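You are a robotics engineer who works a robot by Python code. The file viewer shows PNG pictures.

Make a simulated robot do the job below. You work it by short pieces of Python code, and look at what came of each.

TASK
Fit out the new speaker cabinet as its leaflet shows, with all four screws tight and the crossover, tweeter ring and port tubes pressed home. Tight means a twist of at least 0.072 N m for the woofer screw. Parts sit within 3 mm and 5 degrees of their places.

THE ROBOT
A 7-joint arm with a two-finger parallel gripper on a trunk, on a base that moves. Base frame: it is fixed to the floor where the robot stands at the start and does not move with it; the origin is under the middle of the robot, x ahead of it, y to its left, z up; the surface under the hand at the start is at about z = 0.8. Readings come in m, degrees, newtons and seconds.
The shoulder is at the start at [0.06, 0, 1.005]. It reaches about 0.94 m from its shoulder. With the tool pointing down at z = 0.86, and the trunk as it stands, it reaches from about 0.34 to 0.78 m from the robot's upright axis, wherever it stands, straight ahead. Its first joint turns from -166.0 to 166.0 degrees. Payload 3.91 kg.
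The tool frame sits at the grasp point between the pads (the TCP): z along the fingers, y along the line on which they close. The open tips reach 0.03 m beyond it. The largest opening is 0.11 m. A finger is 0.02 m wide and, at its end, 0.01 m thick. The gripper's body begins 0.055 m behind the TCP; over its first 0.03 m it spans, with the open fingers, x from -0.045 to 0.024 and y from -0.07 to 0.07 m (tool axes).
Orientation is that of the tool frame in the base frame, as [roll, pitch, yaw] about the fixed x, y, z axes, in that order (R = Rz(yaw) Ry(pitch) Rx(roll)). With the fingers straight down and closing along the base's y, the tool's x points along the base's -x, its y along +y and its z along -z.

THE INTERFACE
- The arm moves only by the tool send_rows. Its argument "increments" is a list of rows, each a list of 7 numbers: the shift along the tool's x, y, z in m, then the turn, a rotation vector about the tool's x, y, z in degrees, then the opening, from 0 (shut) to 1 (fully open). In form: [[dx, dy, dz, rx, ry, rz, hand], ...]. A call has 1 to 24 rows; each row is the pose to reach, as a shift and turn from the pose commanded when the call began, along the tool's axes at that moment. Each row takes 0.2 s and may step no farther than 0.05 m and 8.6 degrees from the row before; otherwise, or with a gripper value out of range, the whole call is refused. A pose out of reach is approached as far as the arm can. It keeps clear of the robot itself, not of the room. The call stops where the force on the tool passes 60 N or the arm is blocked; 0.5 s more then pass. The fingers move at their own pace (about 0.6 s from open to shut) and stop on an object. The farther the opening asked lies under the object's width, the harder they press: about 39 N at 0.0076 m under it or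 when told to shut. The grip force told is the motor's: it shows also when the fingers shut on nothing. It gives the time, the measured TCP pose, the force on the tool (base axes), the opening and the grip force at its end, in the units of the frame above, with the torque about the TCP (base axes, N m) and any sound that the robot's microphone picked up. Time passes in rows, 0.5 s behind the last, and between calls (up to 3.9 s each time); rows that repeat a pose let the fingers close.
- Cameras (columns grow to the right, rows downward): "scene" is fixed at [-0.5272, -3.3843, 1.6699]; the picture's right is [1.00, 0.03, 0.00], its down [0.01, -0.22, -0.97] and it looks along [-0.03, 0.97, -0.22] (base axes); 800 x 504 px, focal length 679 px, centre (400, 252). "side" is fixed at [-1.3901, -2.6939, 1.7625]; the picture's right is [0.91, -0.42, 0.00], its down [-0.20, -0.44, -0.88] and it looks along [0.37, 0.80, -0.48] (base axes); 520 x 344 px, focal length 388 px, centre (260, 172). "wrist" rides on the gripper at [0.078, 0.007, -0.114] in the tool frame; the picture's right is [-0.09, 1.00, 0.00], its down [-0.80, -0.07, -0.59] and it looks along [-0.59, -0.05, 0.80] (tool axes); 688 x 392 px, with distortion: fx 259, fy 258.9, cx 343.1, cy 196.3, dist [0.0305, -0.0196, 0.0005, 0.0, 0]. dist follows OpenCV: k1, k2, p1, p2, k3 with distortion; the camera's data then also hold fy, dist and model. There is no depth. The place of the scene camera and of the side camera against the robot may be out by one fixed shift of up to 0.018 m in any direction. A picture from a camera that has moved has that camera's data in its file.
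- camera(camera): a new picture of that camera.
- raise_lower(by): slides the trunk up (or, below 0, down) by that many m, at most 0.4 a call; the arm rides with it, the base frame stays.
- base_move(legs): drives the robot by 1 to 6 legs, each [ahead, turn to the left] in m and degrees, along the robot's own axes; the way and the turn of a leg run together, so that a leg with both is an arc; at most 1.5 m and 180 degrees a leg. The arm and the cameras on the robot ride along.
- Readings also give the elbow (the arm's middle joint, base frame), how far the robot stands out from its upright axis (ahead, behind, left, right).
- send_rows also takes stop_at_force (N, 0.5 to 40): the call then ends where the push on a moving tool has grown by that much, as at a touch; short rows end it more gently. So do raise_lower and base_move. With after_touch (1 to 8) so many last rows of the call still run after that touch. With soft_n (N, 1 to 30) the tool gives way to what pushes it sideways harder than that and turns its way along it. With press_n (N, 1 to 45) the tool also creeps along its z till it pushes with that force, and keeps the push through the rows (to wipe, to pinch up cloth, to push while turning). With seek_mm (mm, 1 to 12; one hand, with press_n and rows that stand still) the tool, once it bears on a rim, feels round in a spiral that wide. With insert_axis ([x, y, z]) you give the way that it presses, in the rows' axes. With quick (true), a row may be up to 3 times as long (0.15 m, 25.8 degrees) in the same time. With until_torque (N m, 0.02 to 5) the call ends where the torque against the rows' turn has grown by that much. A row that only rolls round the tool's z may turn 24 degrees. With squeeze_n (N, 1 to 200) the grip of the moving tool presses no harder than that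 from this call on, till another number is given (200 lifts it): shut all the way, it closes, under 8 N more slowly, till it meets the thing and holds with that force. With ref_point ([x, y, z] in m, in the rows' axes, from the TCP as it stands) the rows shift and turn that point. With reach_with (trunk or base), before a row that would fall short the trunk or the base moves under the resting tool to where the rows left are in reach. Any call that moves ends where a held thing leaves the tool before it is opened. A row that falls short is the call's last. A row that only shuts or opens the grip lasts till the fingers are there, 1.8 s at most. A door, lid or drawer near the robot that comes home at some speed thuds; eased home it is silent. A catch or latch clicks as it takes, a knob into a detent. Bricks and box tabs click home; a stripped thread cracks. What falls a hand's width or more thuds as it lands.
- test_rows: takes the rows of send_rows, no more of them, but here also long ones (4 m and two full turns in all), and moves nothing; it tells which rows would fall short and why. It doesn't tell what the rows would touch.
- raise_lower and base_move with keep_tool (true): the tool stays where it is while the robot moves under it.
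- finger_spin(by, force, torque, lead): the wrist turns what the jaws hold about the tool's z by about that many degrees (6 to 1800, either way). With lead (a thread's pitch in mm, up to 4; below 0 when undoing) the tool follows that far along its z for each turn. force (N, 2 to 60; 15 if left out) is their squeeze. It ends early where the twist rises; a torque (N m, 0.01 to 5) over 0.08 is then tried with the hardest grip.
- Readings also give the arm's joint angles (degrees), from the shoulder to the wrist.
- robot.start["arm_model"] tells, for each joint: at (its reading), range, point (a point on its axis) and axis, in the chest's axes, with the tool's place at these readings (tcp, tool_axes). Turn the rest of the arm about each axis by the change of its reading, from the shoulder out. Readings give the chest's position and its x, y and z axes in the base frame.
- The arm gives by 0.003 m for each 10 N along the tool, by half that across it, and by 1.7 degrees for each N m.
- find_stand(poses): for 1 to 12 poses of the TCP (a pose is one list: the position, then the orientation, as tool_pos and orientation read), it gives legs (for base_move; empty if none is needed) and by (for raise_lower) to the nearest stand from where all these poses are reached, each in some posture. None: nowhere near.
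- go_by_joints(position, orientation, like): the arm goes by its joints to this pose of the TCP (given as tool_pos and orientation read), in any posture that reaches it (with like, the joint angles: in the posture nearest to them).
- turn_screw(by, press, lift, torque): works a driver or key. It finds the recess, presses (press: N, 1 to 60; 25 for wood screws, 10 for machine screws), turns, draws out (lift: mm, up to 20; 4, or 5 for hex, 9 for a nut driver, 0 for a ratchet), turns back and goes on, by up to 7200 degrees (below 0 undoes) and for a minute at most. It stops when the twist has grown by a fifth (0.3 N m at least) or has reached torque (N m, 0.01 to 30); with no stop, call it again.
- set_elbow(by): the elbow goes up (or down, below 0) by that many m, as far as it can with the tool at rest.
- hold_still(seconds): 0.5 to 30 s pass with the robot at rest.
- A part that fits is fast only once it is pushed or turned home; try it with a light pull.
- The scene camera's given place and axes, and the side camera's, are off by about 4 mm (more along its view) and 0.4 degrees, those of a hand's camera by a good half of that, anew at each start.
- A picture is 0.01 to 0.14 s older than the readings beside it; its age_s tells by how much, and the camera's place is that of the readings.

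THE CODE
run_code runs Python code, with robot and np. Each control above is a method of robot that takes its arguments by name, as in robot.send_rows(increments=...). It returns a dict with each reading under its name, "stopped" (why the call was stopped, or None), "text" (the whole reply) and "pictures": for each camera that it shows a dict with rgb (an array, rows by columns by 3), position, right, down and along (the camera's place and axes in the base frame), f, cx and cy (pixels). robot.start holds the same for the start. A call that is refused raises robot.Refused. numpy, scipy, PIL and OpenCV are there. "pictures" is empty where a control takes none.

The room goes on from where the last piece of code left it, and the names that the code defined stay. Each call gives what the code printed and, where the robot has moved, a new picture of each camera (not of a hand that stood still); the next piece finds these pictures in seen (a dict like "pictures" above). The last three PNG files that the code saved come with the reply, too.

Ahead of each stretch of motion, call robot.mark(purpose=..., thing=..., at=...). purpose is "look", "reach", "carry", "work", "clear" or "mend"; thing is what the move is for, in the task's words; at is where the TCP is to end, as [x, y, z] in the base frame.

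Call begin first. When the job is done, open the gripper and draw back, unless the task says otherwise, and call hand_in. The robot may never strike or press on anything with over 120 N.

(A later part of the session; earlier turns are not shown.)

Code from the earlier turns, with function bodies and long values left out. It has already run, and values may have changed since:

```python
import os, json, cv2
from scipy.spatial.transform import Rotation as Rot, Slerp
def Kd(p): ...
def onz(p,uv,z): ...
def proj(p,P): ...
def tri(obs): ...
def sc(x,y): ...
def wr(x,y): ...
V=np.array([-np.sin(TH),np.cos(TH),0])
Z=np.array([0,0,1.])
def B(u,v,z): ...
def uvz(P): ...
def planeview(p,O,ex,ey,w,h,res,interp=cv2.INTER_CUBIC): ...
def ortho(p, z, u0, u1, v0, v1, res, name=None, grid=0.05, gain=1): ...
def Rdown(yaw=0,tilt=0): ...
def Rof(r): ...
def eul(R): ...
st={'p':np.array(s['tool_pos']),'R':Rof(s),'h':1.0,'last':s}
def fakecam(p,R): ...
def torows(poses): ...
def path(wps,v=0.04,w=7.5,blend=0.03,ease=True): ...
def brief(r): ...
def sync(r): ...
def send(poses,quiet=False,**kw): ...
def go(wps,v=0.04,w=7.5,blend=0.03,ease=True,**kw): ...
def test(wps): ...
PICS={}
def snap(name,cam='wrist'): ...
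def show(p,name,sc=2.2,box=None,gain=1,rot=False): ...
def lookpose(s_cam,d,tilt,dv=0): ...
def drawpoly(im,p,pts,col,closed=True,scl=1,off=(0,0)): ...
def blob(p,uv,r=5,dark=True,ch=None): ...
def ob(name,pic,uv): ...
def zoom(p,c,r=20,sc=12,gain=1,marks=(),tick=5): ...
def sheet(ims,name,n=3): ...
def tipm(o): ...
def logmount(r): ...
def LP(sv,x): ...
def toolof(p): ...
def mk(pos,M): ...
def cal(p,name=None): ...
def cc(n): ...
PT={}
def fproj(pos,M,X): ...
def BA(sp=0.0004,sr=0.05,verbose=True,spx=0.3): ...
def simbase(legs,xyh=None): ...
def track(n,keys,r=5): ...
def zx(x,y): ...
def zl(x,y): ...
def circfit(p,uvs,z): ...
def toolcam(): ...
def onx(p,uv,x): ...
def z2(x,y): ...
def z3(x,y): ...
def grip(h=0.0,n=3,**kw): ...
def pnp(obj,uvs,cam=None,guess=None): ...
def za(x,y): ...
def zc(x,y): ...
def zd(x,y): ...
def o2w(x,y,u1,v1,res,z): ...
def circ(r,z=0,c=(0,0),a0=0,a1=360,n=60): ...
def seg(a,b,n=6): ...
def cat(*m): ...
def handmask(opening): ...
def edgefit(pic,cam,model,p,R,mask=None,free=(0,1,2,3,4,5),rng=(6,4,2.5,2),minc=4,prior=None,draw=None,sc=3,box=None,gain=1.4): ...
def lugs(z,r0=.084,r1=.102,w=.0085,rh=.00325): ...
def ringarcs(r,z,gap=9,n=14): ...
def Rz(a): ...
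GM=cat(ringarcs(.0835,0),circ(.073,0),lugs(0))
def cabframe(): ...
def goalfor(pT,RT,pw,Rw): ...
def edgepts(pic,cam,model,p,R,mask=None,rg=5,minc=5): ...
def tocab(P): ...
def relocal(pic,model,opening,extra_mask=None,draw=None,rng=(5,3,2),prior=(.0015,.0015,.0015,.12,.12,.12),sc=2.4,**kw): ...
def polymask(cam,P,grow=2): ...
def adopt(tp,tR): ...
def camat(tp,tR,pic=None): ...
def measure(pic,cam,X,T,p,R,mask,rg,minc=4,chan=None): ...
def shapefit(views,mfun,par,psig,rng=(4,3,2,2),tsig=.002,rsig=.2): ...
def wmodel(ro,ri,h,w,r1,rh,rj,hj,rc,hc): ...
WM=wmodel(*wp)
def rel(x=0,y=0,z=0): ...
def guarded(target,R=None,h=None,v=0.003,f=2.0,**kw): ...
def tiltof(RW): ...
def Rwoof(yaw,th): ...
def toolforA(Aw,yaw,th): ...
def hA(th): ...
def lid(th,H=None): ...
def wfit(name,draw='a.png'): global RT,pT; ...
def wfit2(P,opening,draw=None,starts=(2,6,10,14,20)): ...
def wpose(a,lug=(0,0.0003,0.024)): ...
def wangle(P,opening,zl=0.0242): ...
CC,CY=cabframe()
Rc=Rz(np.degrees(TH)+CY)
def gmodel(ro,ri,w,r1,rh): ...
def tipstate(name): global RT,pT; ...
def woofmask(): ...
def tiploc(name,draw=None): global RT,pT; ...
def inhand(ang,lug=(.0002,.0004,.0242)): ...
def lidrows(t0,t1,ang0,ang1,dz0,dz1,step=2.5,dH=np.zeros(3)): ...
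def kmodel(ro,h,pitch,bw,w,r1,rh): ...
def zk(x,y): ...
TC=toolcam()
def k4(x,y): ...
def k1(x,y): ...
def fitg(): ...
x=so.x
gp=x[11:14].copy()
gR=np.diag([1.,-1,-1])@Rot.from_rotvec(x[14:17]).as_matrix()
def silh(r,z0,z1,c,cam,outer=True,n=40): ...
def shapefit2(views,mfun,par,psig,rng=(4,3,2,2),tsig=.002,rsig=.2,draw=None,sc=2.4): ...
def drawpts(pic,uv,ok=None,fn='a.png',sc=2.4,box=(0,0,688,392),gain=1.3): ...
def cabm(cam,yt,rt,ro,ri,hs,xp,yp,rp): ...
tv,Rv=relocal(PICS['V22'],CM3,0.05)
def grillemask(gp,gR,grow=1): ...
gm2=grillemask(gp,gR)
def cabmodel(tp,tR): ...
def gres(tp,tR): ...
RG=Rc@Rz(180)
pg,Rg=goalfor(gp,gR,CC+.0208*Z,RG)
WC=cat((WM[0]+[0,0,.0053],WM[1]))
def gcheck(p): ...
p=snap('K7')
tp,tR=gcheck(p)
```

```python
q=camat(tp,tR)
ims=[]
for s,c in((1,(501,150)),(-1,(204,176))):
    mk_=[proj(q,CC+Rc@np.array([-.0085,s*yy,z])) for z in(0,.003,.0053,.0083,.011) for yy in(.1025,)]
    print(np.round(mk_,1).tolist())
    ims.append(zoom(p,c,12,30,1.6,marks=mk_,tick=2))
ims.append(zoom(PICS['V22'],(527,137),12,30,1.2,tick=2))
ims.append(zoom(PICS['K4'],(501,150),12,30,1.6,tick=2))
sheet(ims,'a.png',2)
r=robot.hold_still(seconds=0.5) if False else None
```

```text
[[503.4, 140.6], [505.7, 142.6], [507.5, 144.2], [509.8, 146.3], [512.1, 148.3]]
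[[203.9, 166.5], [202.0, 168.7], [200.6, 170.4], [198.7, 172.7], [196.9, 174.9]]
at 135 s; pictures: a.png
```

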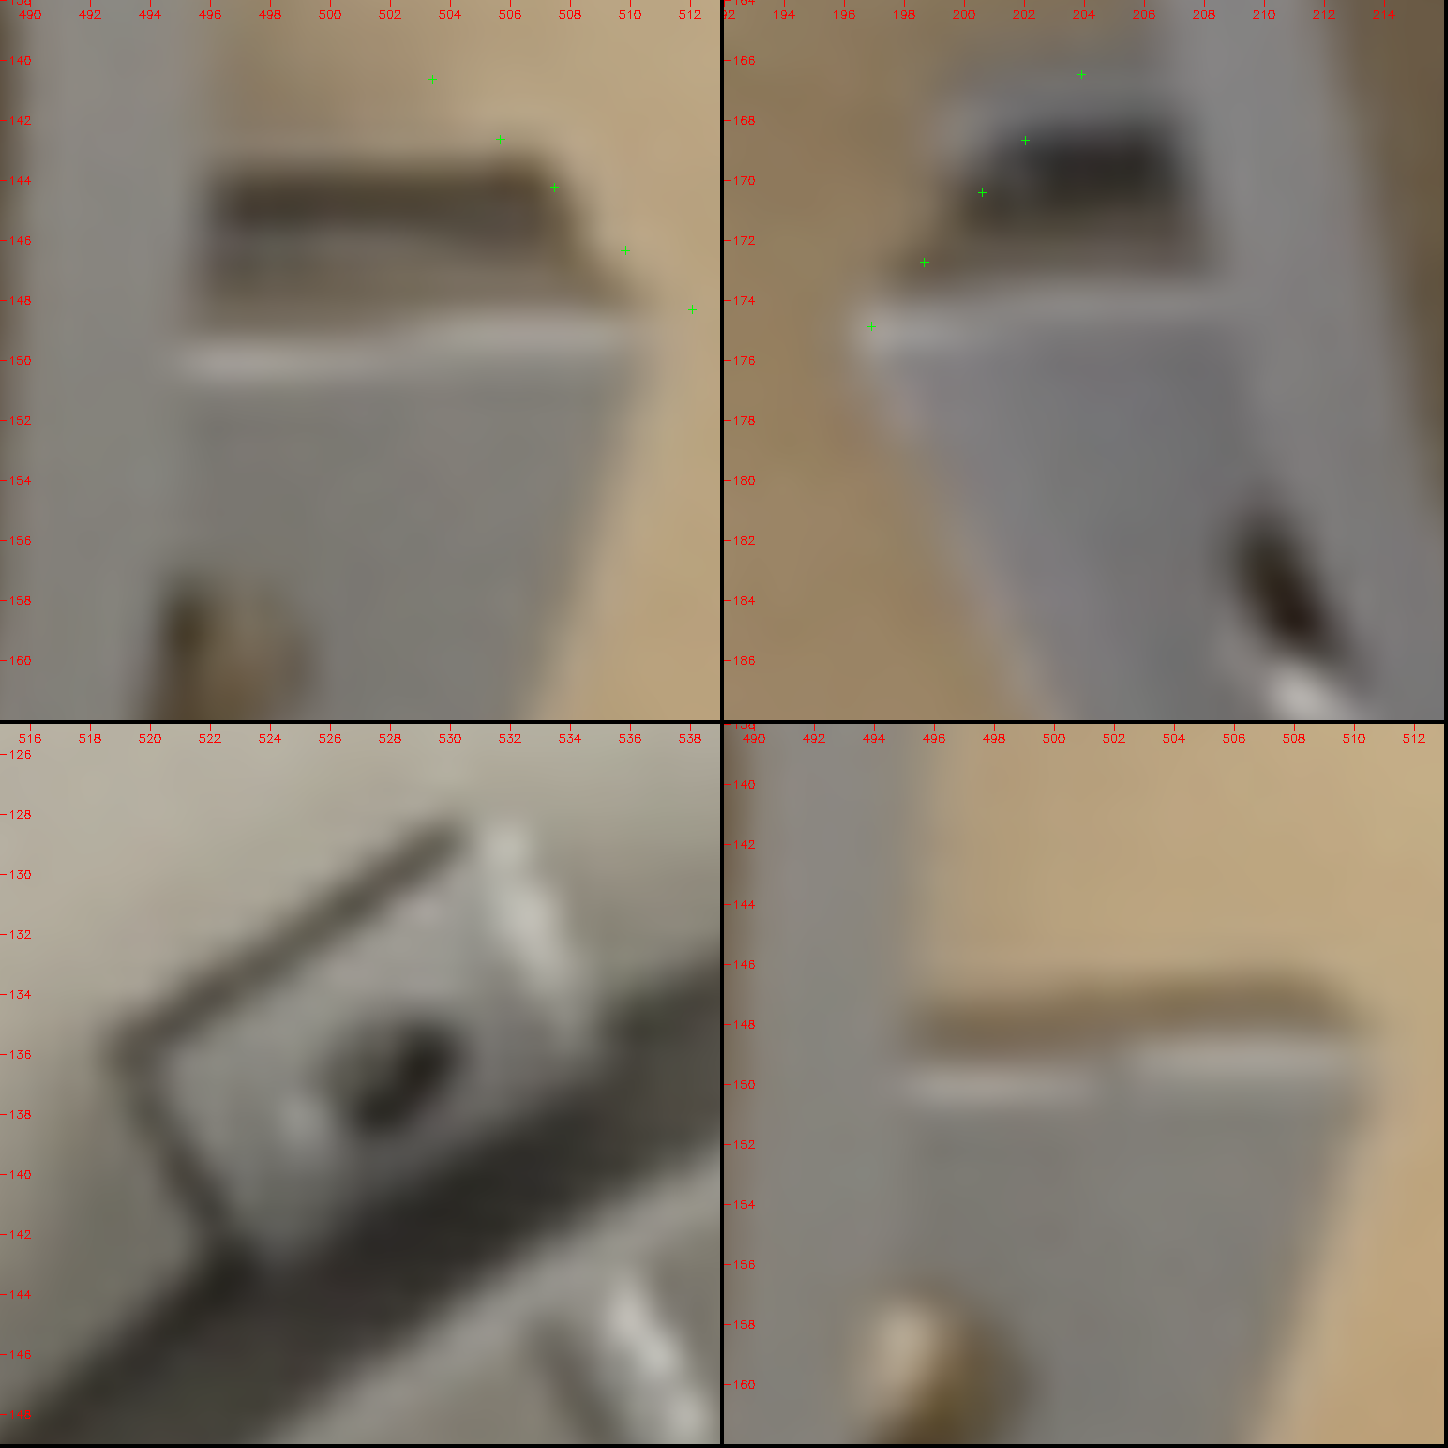

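```python
def ringm(cam,ro,ri,h):
    return cat(silh(ro,-h,0,(0,0),cam,True,72),silh(ri,-h,0,(0,0),cam,False,72),circ(ri,0,n=72))
def barmask(gp,gR,grow=1):
    m=np.zeros((392,688),'u1')
    def hull(P): cv2.fillConvexPoly(m,cv2.convexHull(np.round(proj(TC,gp+np.array(P)@gR.T)).astype(np.int32)),1)
    for k in range(-2,3):
        L=np.sqrt(.083**2-(k*.03)**2)
        for s0,s1 in zip(np.linspace(-L,L,9)[:-1],np.linspace(-L,L,9)[1:]):
            hull([(s,k*.03+e,z) for s in(s0,s1) for e in(-.0015,.0015) for z in(0,-.003)]);hull([(k*.03+e,s,z) for s in(s0,s1) for e in(-.0015,.0015) for z in(0,-.003)])
    return cv2.dilate(m,np.ones((2*grow+1,)*2,'u1'))
g1p=x[5:8];g1R=np.diag([1.,-1,-1])@Rot.from_rotvec(x[8:11]).as_matrix()
vs=[(PICS['K4'],TC,gp,gR,handmask(.0638)|barmask(gp,gR)),(PICS['K1'],TC,g1p,g1R,handmask(.078)|barmask(g1p,g1R))]
for h0 in(.015,.018):
    rp,ps=shapefit2(vs,ringm,[.086,.083,h0],np.full(3,.005),rng=(2.5,2,1.5),tsig=.0003,rsig=.2,draw=['a.png','b.png'],sc=2.4)
X,_=ringm((TC['position']-gp)@gR,*rp)
drawpts(PICS['K4'],proj(TC,ps[0][0]+X@ps[0][1].T),None,'a.png',4,(180,0,520,240))
X,_=ringm((TC['position']-g1p)@g1R,*rp)
drawpts(PICS['K1'],proj(TC,ps[1][0]+X@ps[1][1].T),None,'b.png',5,(220,0,480,230))
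```

```text
par [87.42 84.14 13.58] rms 0.12
[[ 0.25 -0.23  0.33 -0.18 -0.32  0.  ]
 [ 0.22 -0.37  0.01 -0.02  0.13  0.  ]]
par [87.46 84.21 18.69] rms 0.18
[[ 0.19 -0.22  0.4  -0.21 -0.25 -0.  ]
 [ 0.16 -0.34 -0.04  0.13 -0.1  -0.  ]]
at 135 s; pictures: a.png, b.png
```

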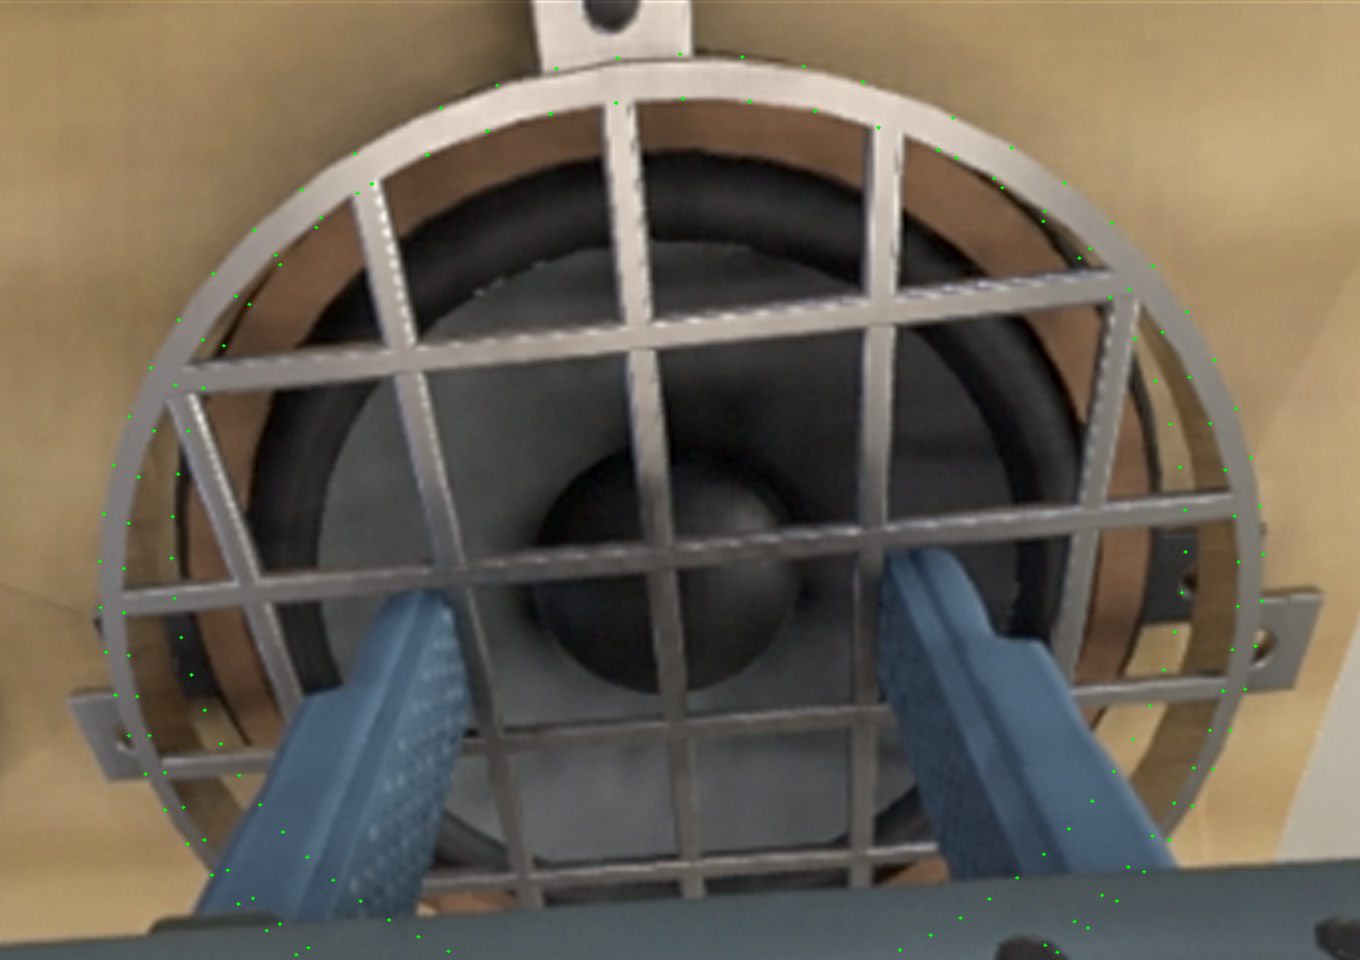

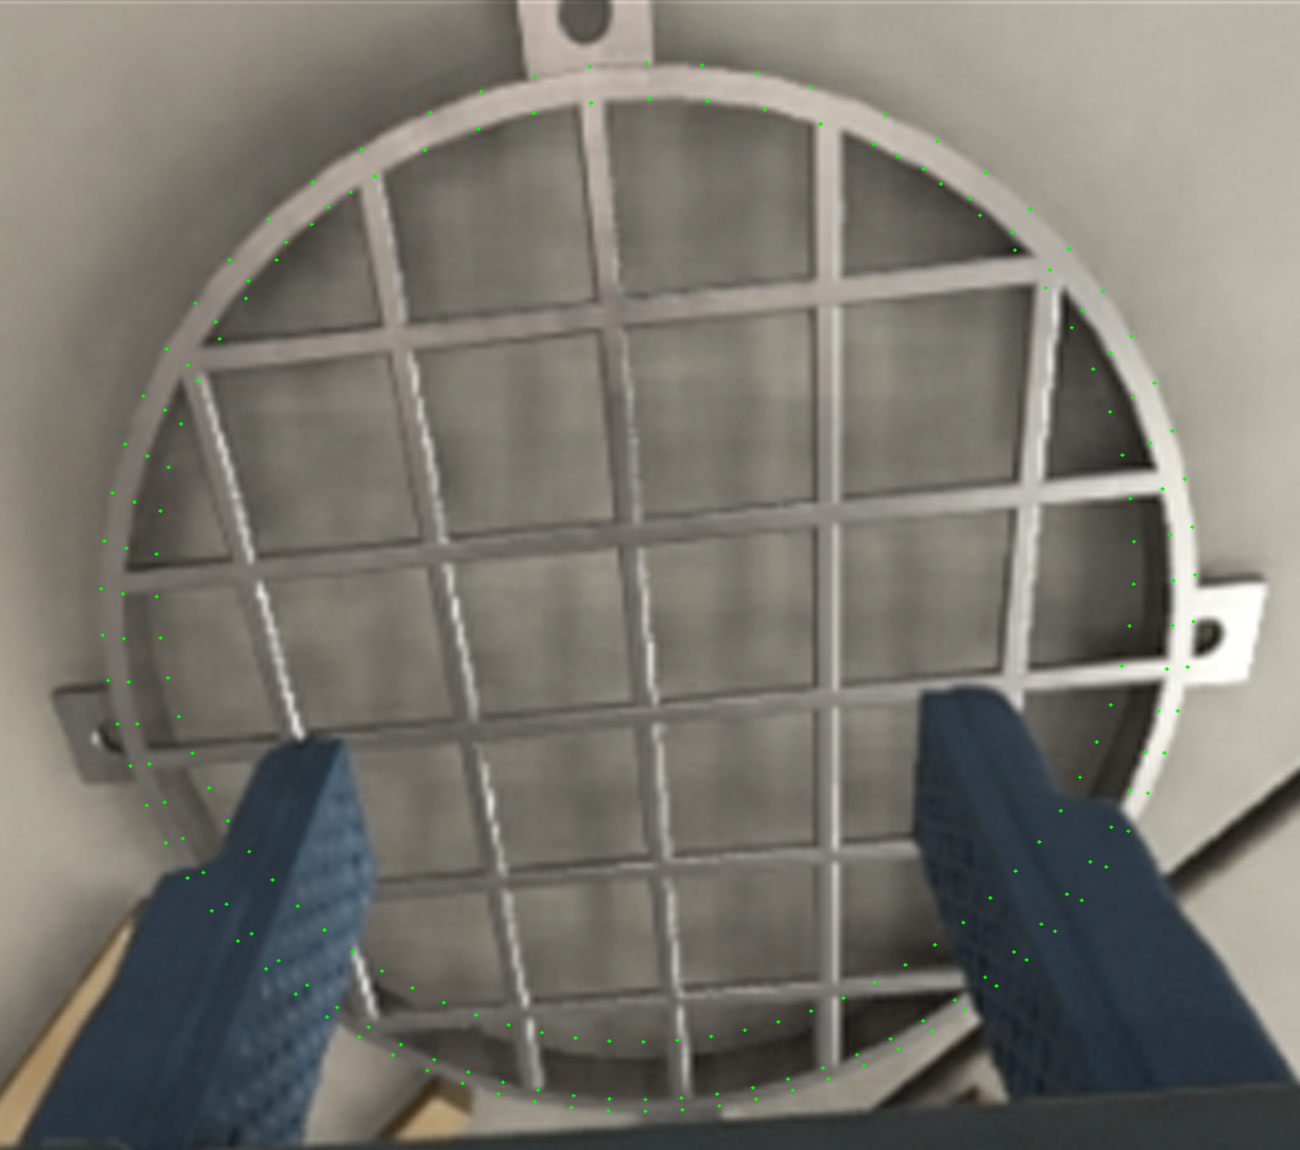

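```python
r=go([(st['p']-.003*Z+.0003*V,None,None)],v=.0015)
p=snap('K8');tp,tR=gcheck(p)
sheet([zoom(p,(333,14),16,12,1.3),zoom(p,(497,156),16,12,1.5),zoom(p,(207,180),16,12,1.5)],'b.png',3)
```

```text
t 135.8 uvz [0.4751 0.1502 0.9967] ori [-180.0, 0.7, -162.7] F(uvz) [-1.5  1.   4.5] T(uvz) [-0.25 -0.09 -0.05] open 0.0638 ff 38.9 q [-11.9, 25.0, 58.5, 107.6, -24.3, 60.4, -9.6] | stop: None
   > joints allow a turn about the tool's z of: [200.0, -200.0]
   > stops so far: 1
reloc: tool [0.4747 0.1478 0.9972] minus cmd (mm) [ 0.4 -0.1  3.6] rot vs cmd (uvz) [-0.2  -0.54 -0.1 ] rms 0.14 215
grille in cabinet (mm) [ 0.56  0.21 22.63] rot [-0.2  -0.39 -0.1 ]
at 136 s; pictures: scene, wrist, side, a.png, b.png
```

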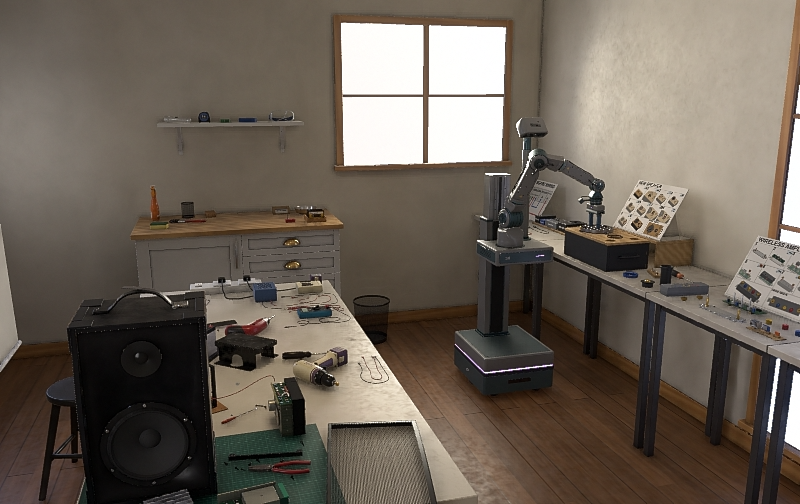

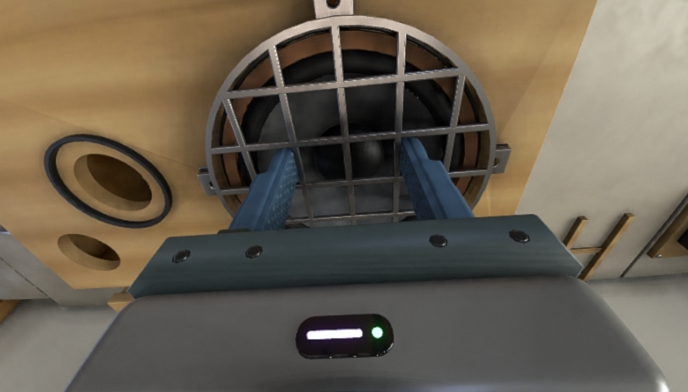

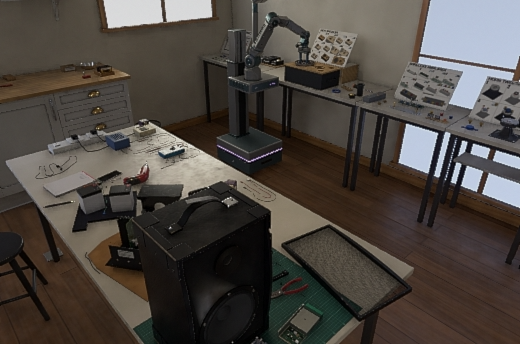

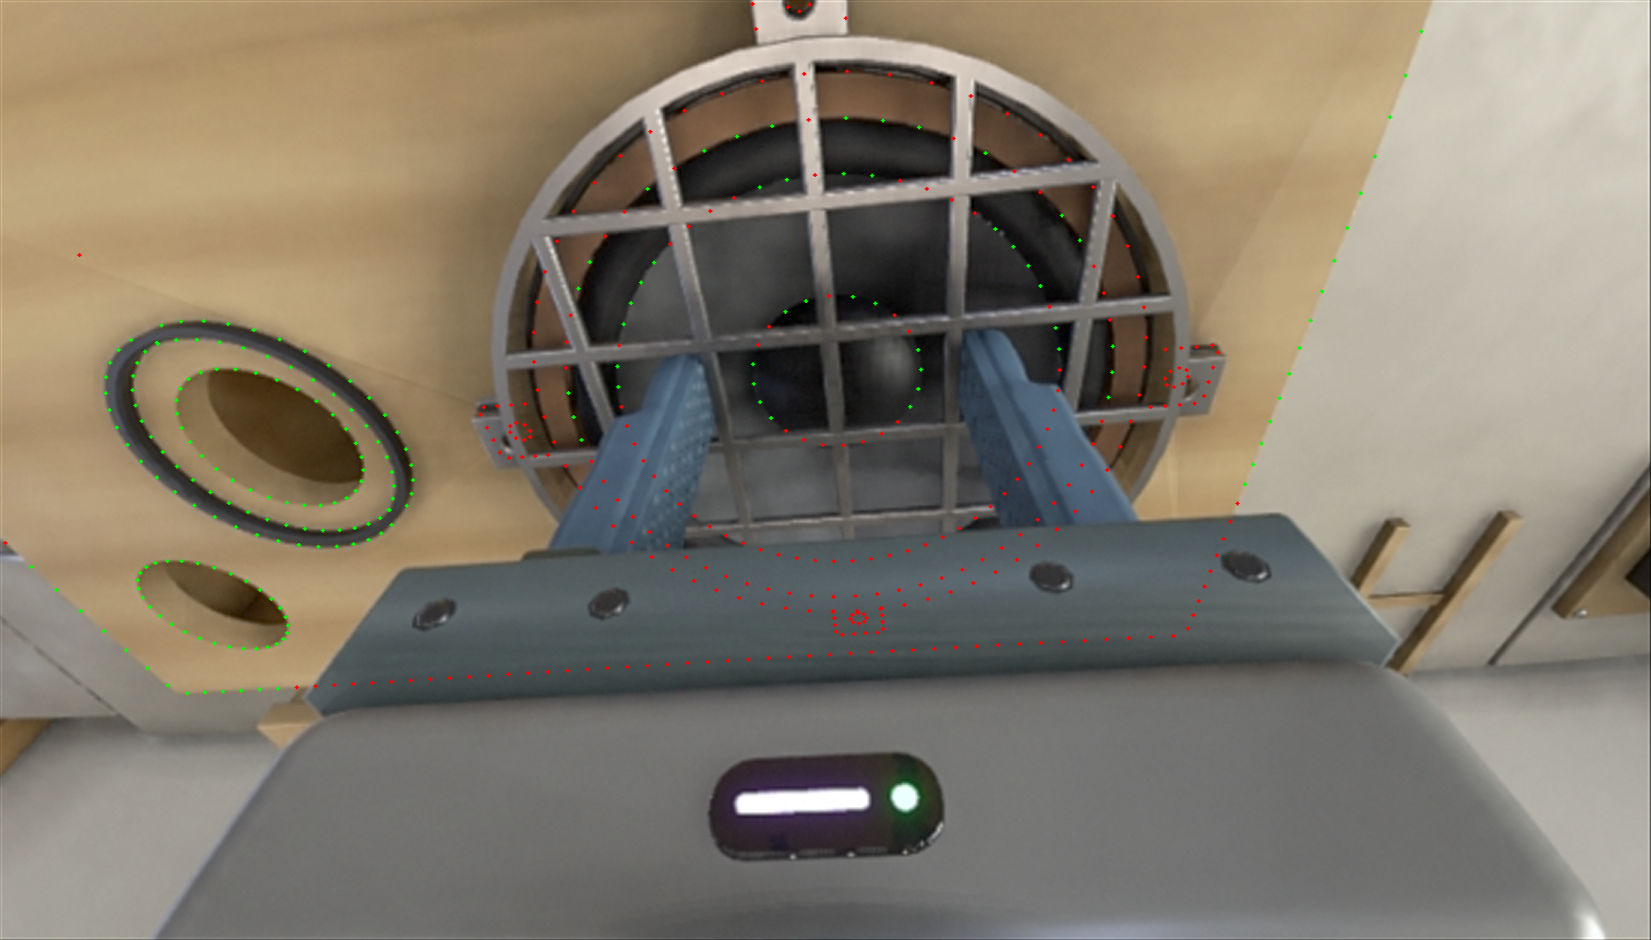

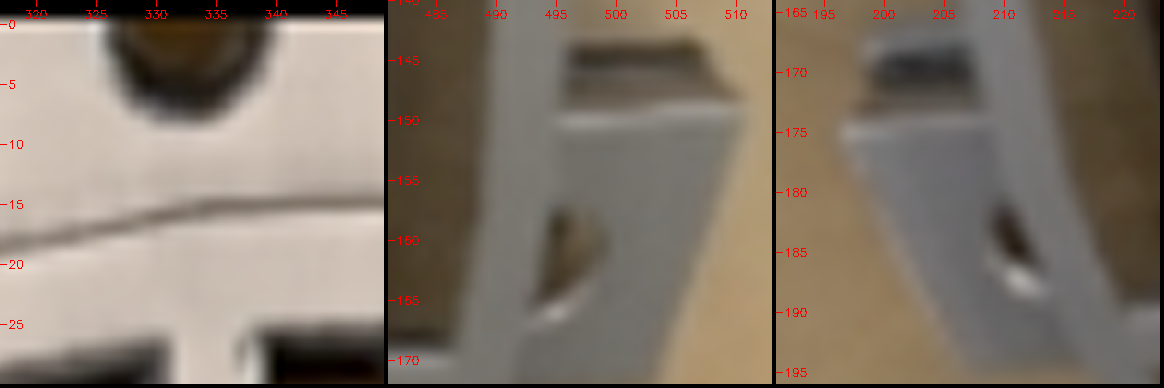

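```python
ims=[cv2.resize(PICS[n]['rgb'],None,fx=.9,fy=.9,interpolation=cv2.INTER_CUBIC) for n in ['G1','G2','V1','V2','V3','V4','V5','V6','V7','V8','V9','V13']]
sheet(ims,'a.png',3)
print(np.unique(np.c_[np.linalg.norm(WM[0][:,:2],axis=1),WM[0][:,2]].round(4),axis=0))
sheet([zoom(PICS['V22'],(296,20),24,14,1.4),zoom(PICS['V22'],(400,133),24,14,1.4),zoom(PICS['V22'],(200,122),24,14,1.4)],'b.png',3)
```

```text
[[ 0.026  -0.0172]
 [ 0.0615  0.0016]
 [ 0.0732  0.0073]
 [ 0.0812  0.0073]
 [ 0.0895  0.    ]
 [ 0.091   0.    ]
 [ 0.0919  0.    ]
 [ 0.0935  0.    ]
 [ 0.094   0.    ]
 [ 0.0962  0.    ]
 [ 0.097   0.    ]
 [ 0.0974  0.    ]
 [ 0.1014  0.    ]
 [ 0.1031  0.    ]
 [ 0.1033  0.    ]]
at 136 s; pictures: a.png
```

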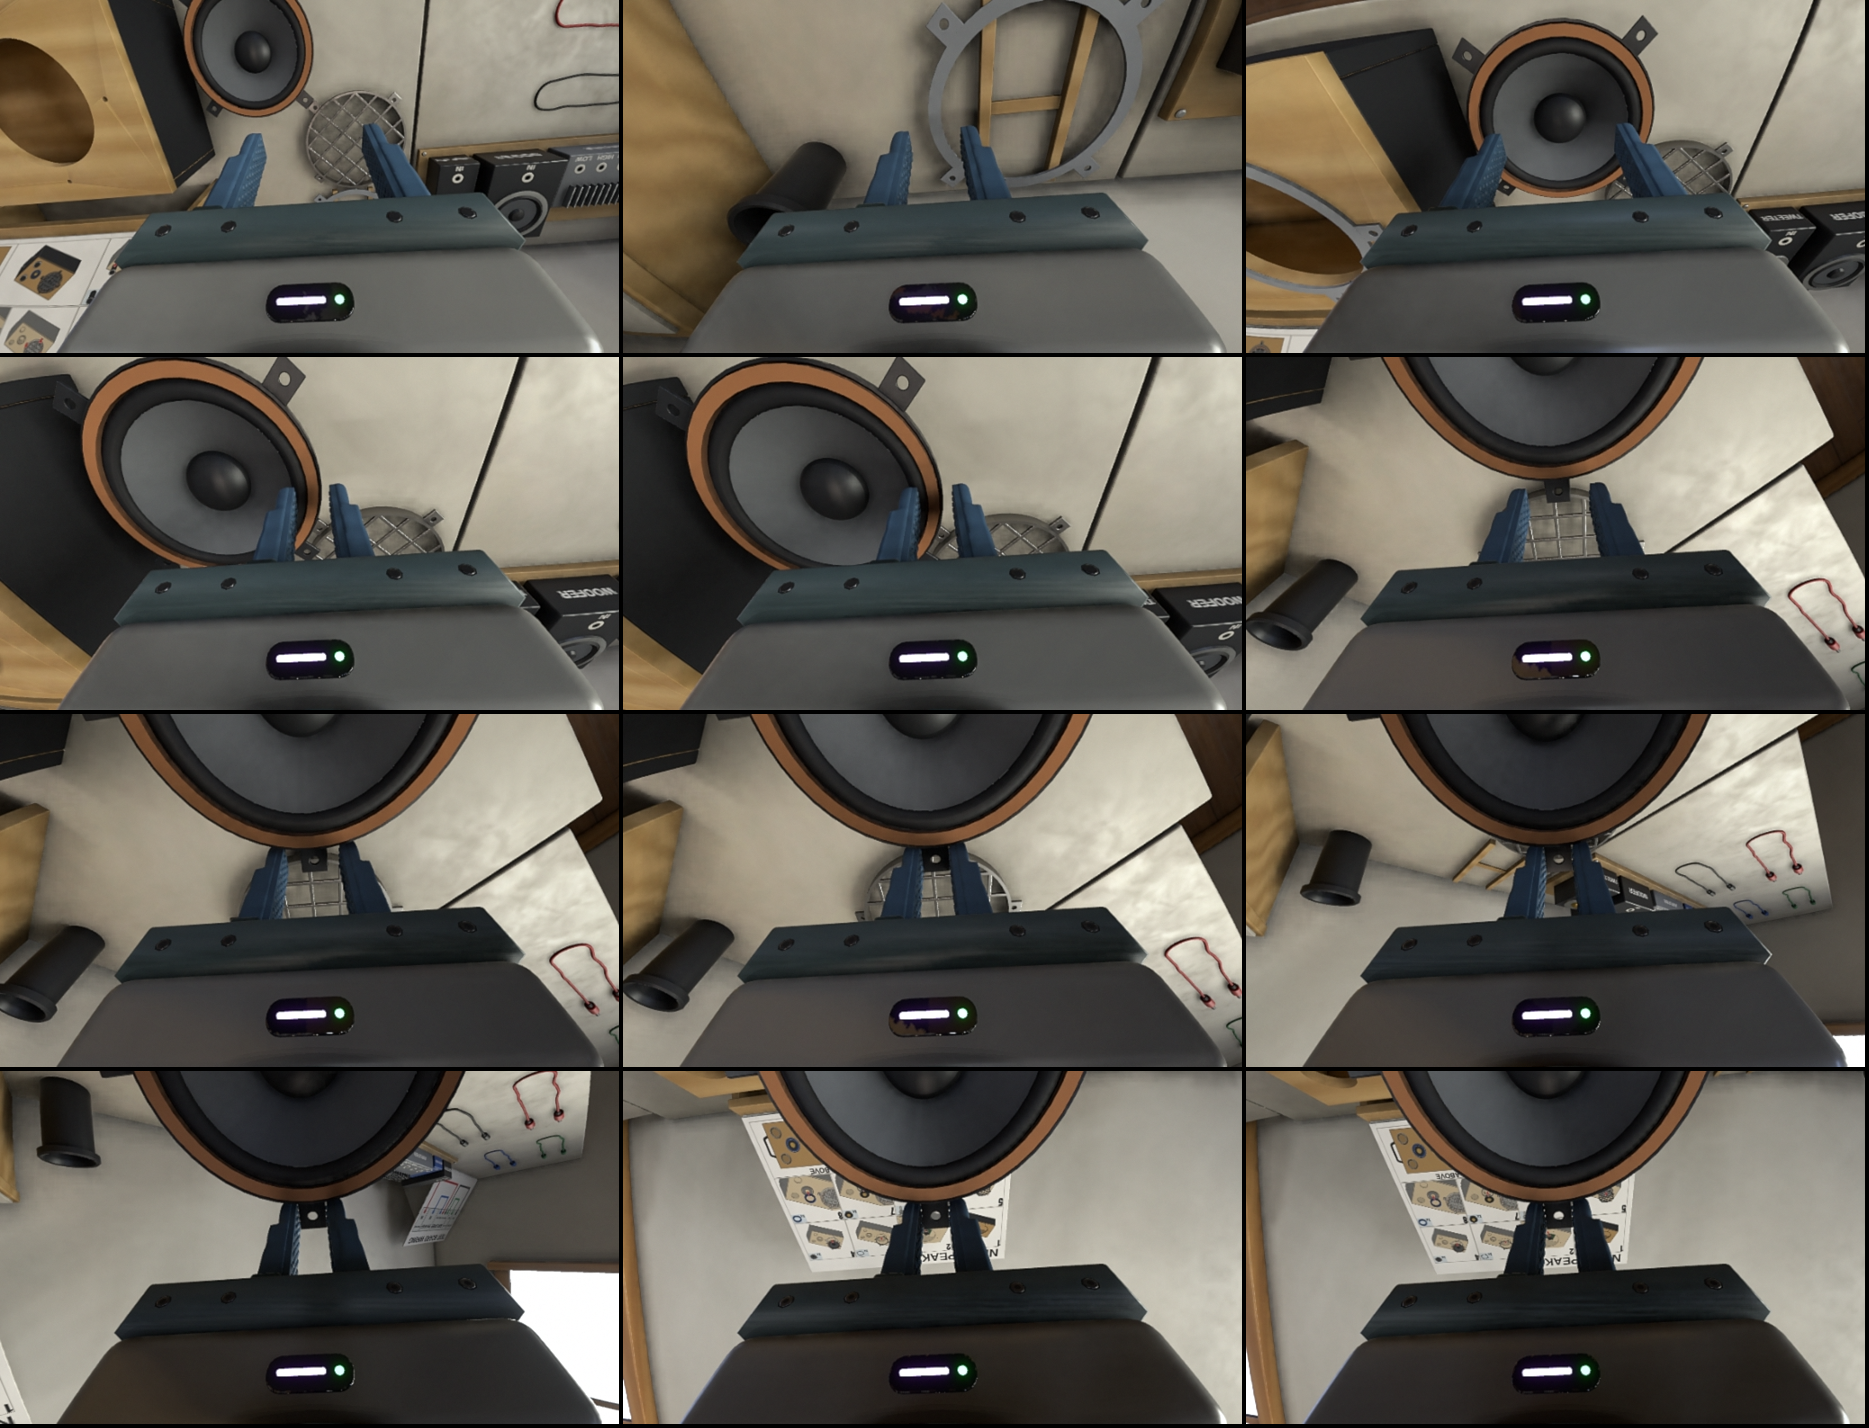

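```python
sheet([zoom(PICS['V22'],(296,22),22,14,1.4),zoom(PICS['V22'],(398,133),22,14,1.4),zoom(PICS['V22'],(200,122),22,14,1.4),zoom(PICS['V2'],(310,35),22,14,1.4),zoom(PICS['V2'],(82,55),22,14,1.8),zoom(PICS['V2'],(345,130),22,14,1.4)],'c.png',3)
```

```text
at 136 s; pictures: c.png
```

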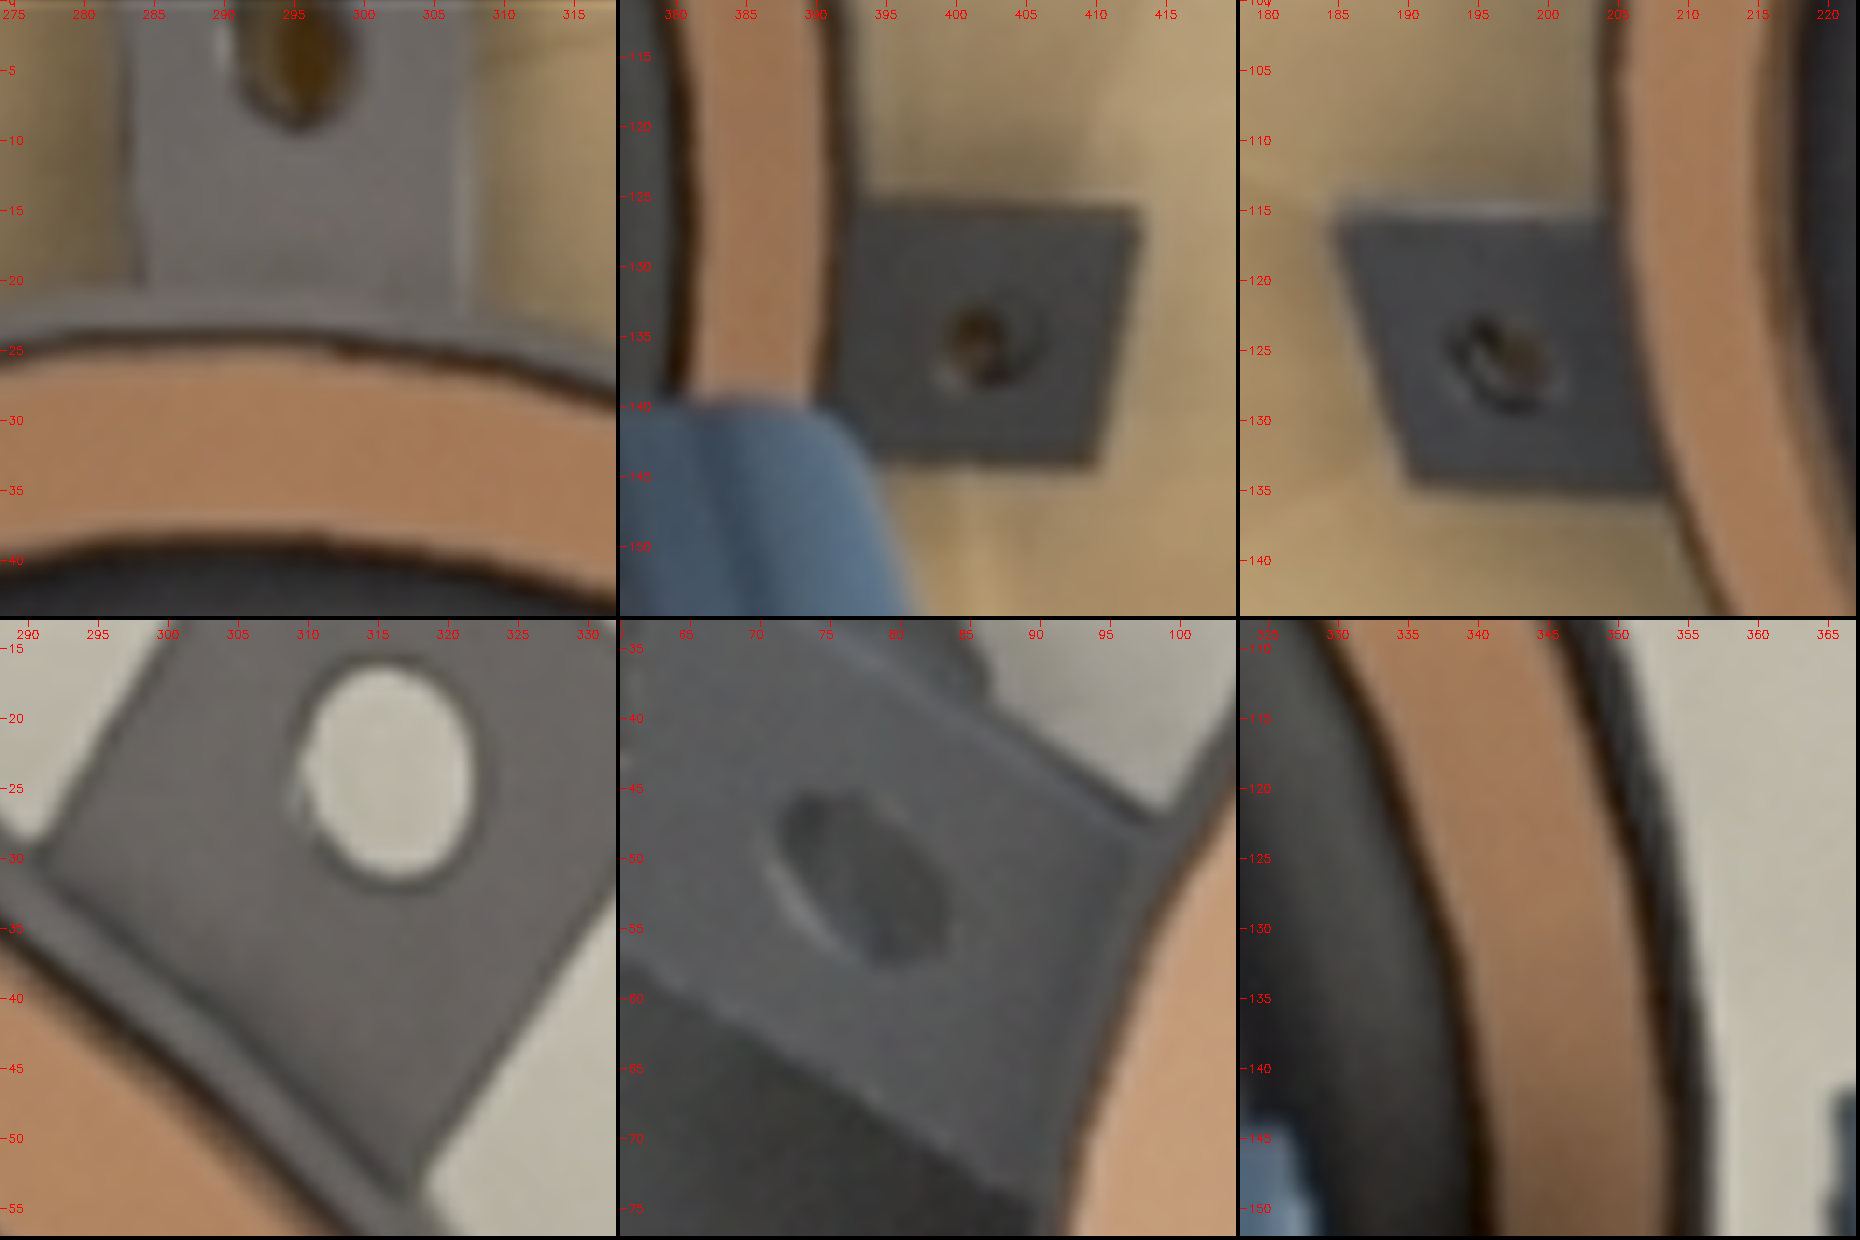

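```python
print(np.unique(np.c_[np.linalg.norm(GM[0][:,:2],axis=1),GM[0][:,2]].round(4),axis=0).tolist())
wc0=np.mean([PT[k] for k in('w1','w2','w3','w4')],0);d=PT['w2']-PT['w4'];Rw0=Rz(np.degrees(np.arctan2(d[1],d[0])))
vs=[]
for n,op in(('V1',.11),('V2',.035),('V4',.05),('G1',.085)):
    pw,Rw,e,k=edgefit(PICS[n],cc(n),WM,wc0,Rw0,handmask(op),rng=(6,4,2.5,2));print(n,uvz(pw),eul(Rw),e,k)
    vs.append((PICS[n],cc(n),pw,Rw,handmask(op)))
pw,Rw,e,k=edgefit(PICS['V22'],camat(tv,Rv),WM,CC+.0053*Z,Rc,handmask(.055));print(tocab(pw)*1e3,e,k)
vs.append((PICS['V22'],camat(tv,Rv),pw,Rw,handmask(.055)))
def woofm(cam,rf,zf0,zf1,rc,zc,rci):
    X,T=silh(rf,zf0,zf1,(0,0),cam,True,120)
    # drop points at the lugs and those hidden by the cork
    keep=(np.abs(X[:,:2]).min(1)>.012)
    v=X[:,:2]-cam[:2];vis=np.linalg.norm(X[:,:2]-v*((.0073-.002)/(cam[2]-.002)),axis=1)
    Xn,_=circ(.0835,.002,n=120);v=Xn[:,:2]-cam[:2];vis=np.linalg.norm(Xn[:,:2]-v*((.0073-.002)/(cam[2]-.002)),axis=1)>.0828
    keep=(np.abs(Xn[:,:2]).min(1)>.012)&vis
    lg=np.abs(WM[0][:,2])<1e-6
    return cat((X[keep],T[keep]),circ(rc,zc,n=60),circ(rci,zc,n=60),(WM[0][lg],WM[1][lg]))
wpar,ps=shapefit2(vs,woofm,[.0835,-.002,.002,.0812,.0073,.0732],np.full(6,.003),rng=(2,1.5,1.5),draw=['a.png','b.png',None,None,'c.png'])
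```

```text
[[0.073, 0.0], [0.0835, 0.0], [0.0884, 0.0], [0.0908, 0.0], [0.0917, 0.0], [0.0924, 0.0], [0.0941, 0.0], [0.0963, 0.0], [0.0964, 0.0], [0.0972, 0.0], [0.1004, 0.0], [0.102, 0.0], [0.1022, 0.0]]
V1 [0.4523 0.3929 0.8721] [-0.2792 -0.1316 62.7663] 0.18044033227928113 252
V2 [0.453  0.3937 0.8711] [-0.2274  0.2916 62.7606] 0.20177519228065316 219
V4 [0.452  0.3935 0.8722] [-2.7299 -0.1358 62.0556] 0.3223233395287197 99
G1 [0.4513 0.3921 0.8707] [ 0.0153  0.2248 62.8427] 0.1832817943383325 202
[-0.1816  0.2903  5.4641] 0.171773662334214 211
par [83.71 -1.62  5.44 81.15  7.46 73.18] rms 0.18
[[-0.05 -0.   -0.07 -0.07  0.15 -0.02]
 [-0.01 -0.04 -0.23 -0.02  0.1   0.  ]
 [ 0.08  0.11 -0.21 -0.07  0.17  0.  ]
 [ 0.03 -0.47 -1.24 -0.05  0.15  0.05]
 [ 0.05 -0.07 -0.08  0.01 -0.43 -0.04]]
at 136 s; pictures: a.png, b.png, c.png
```

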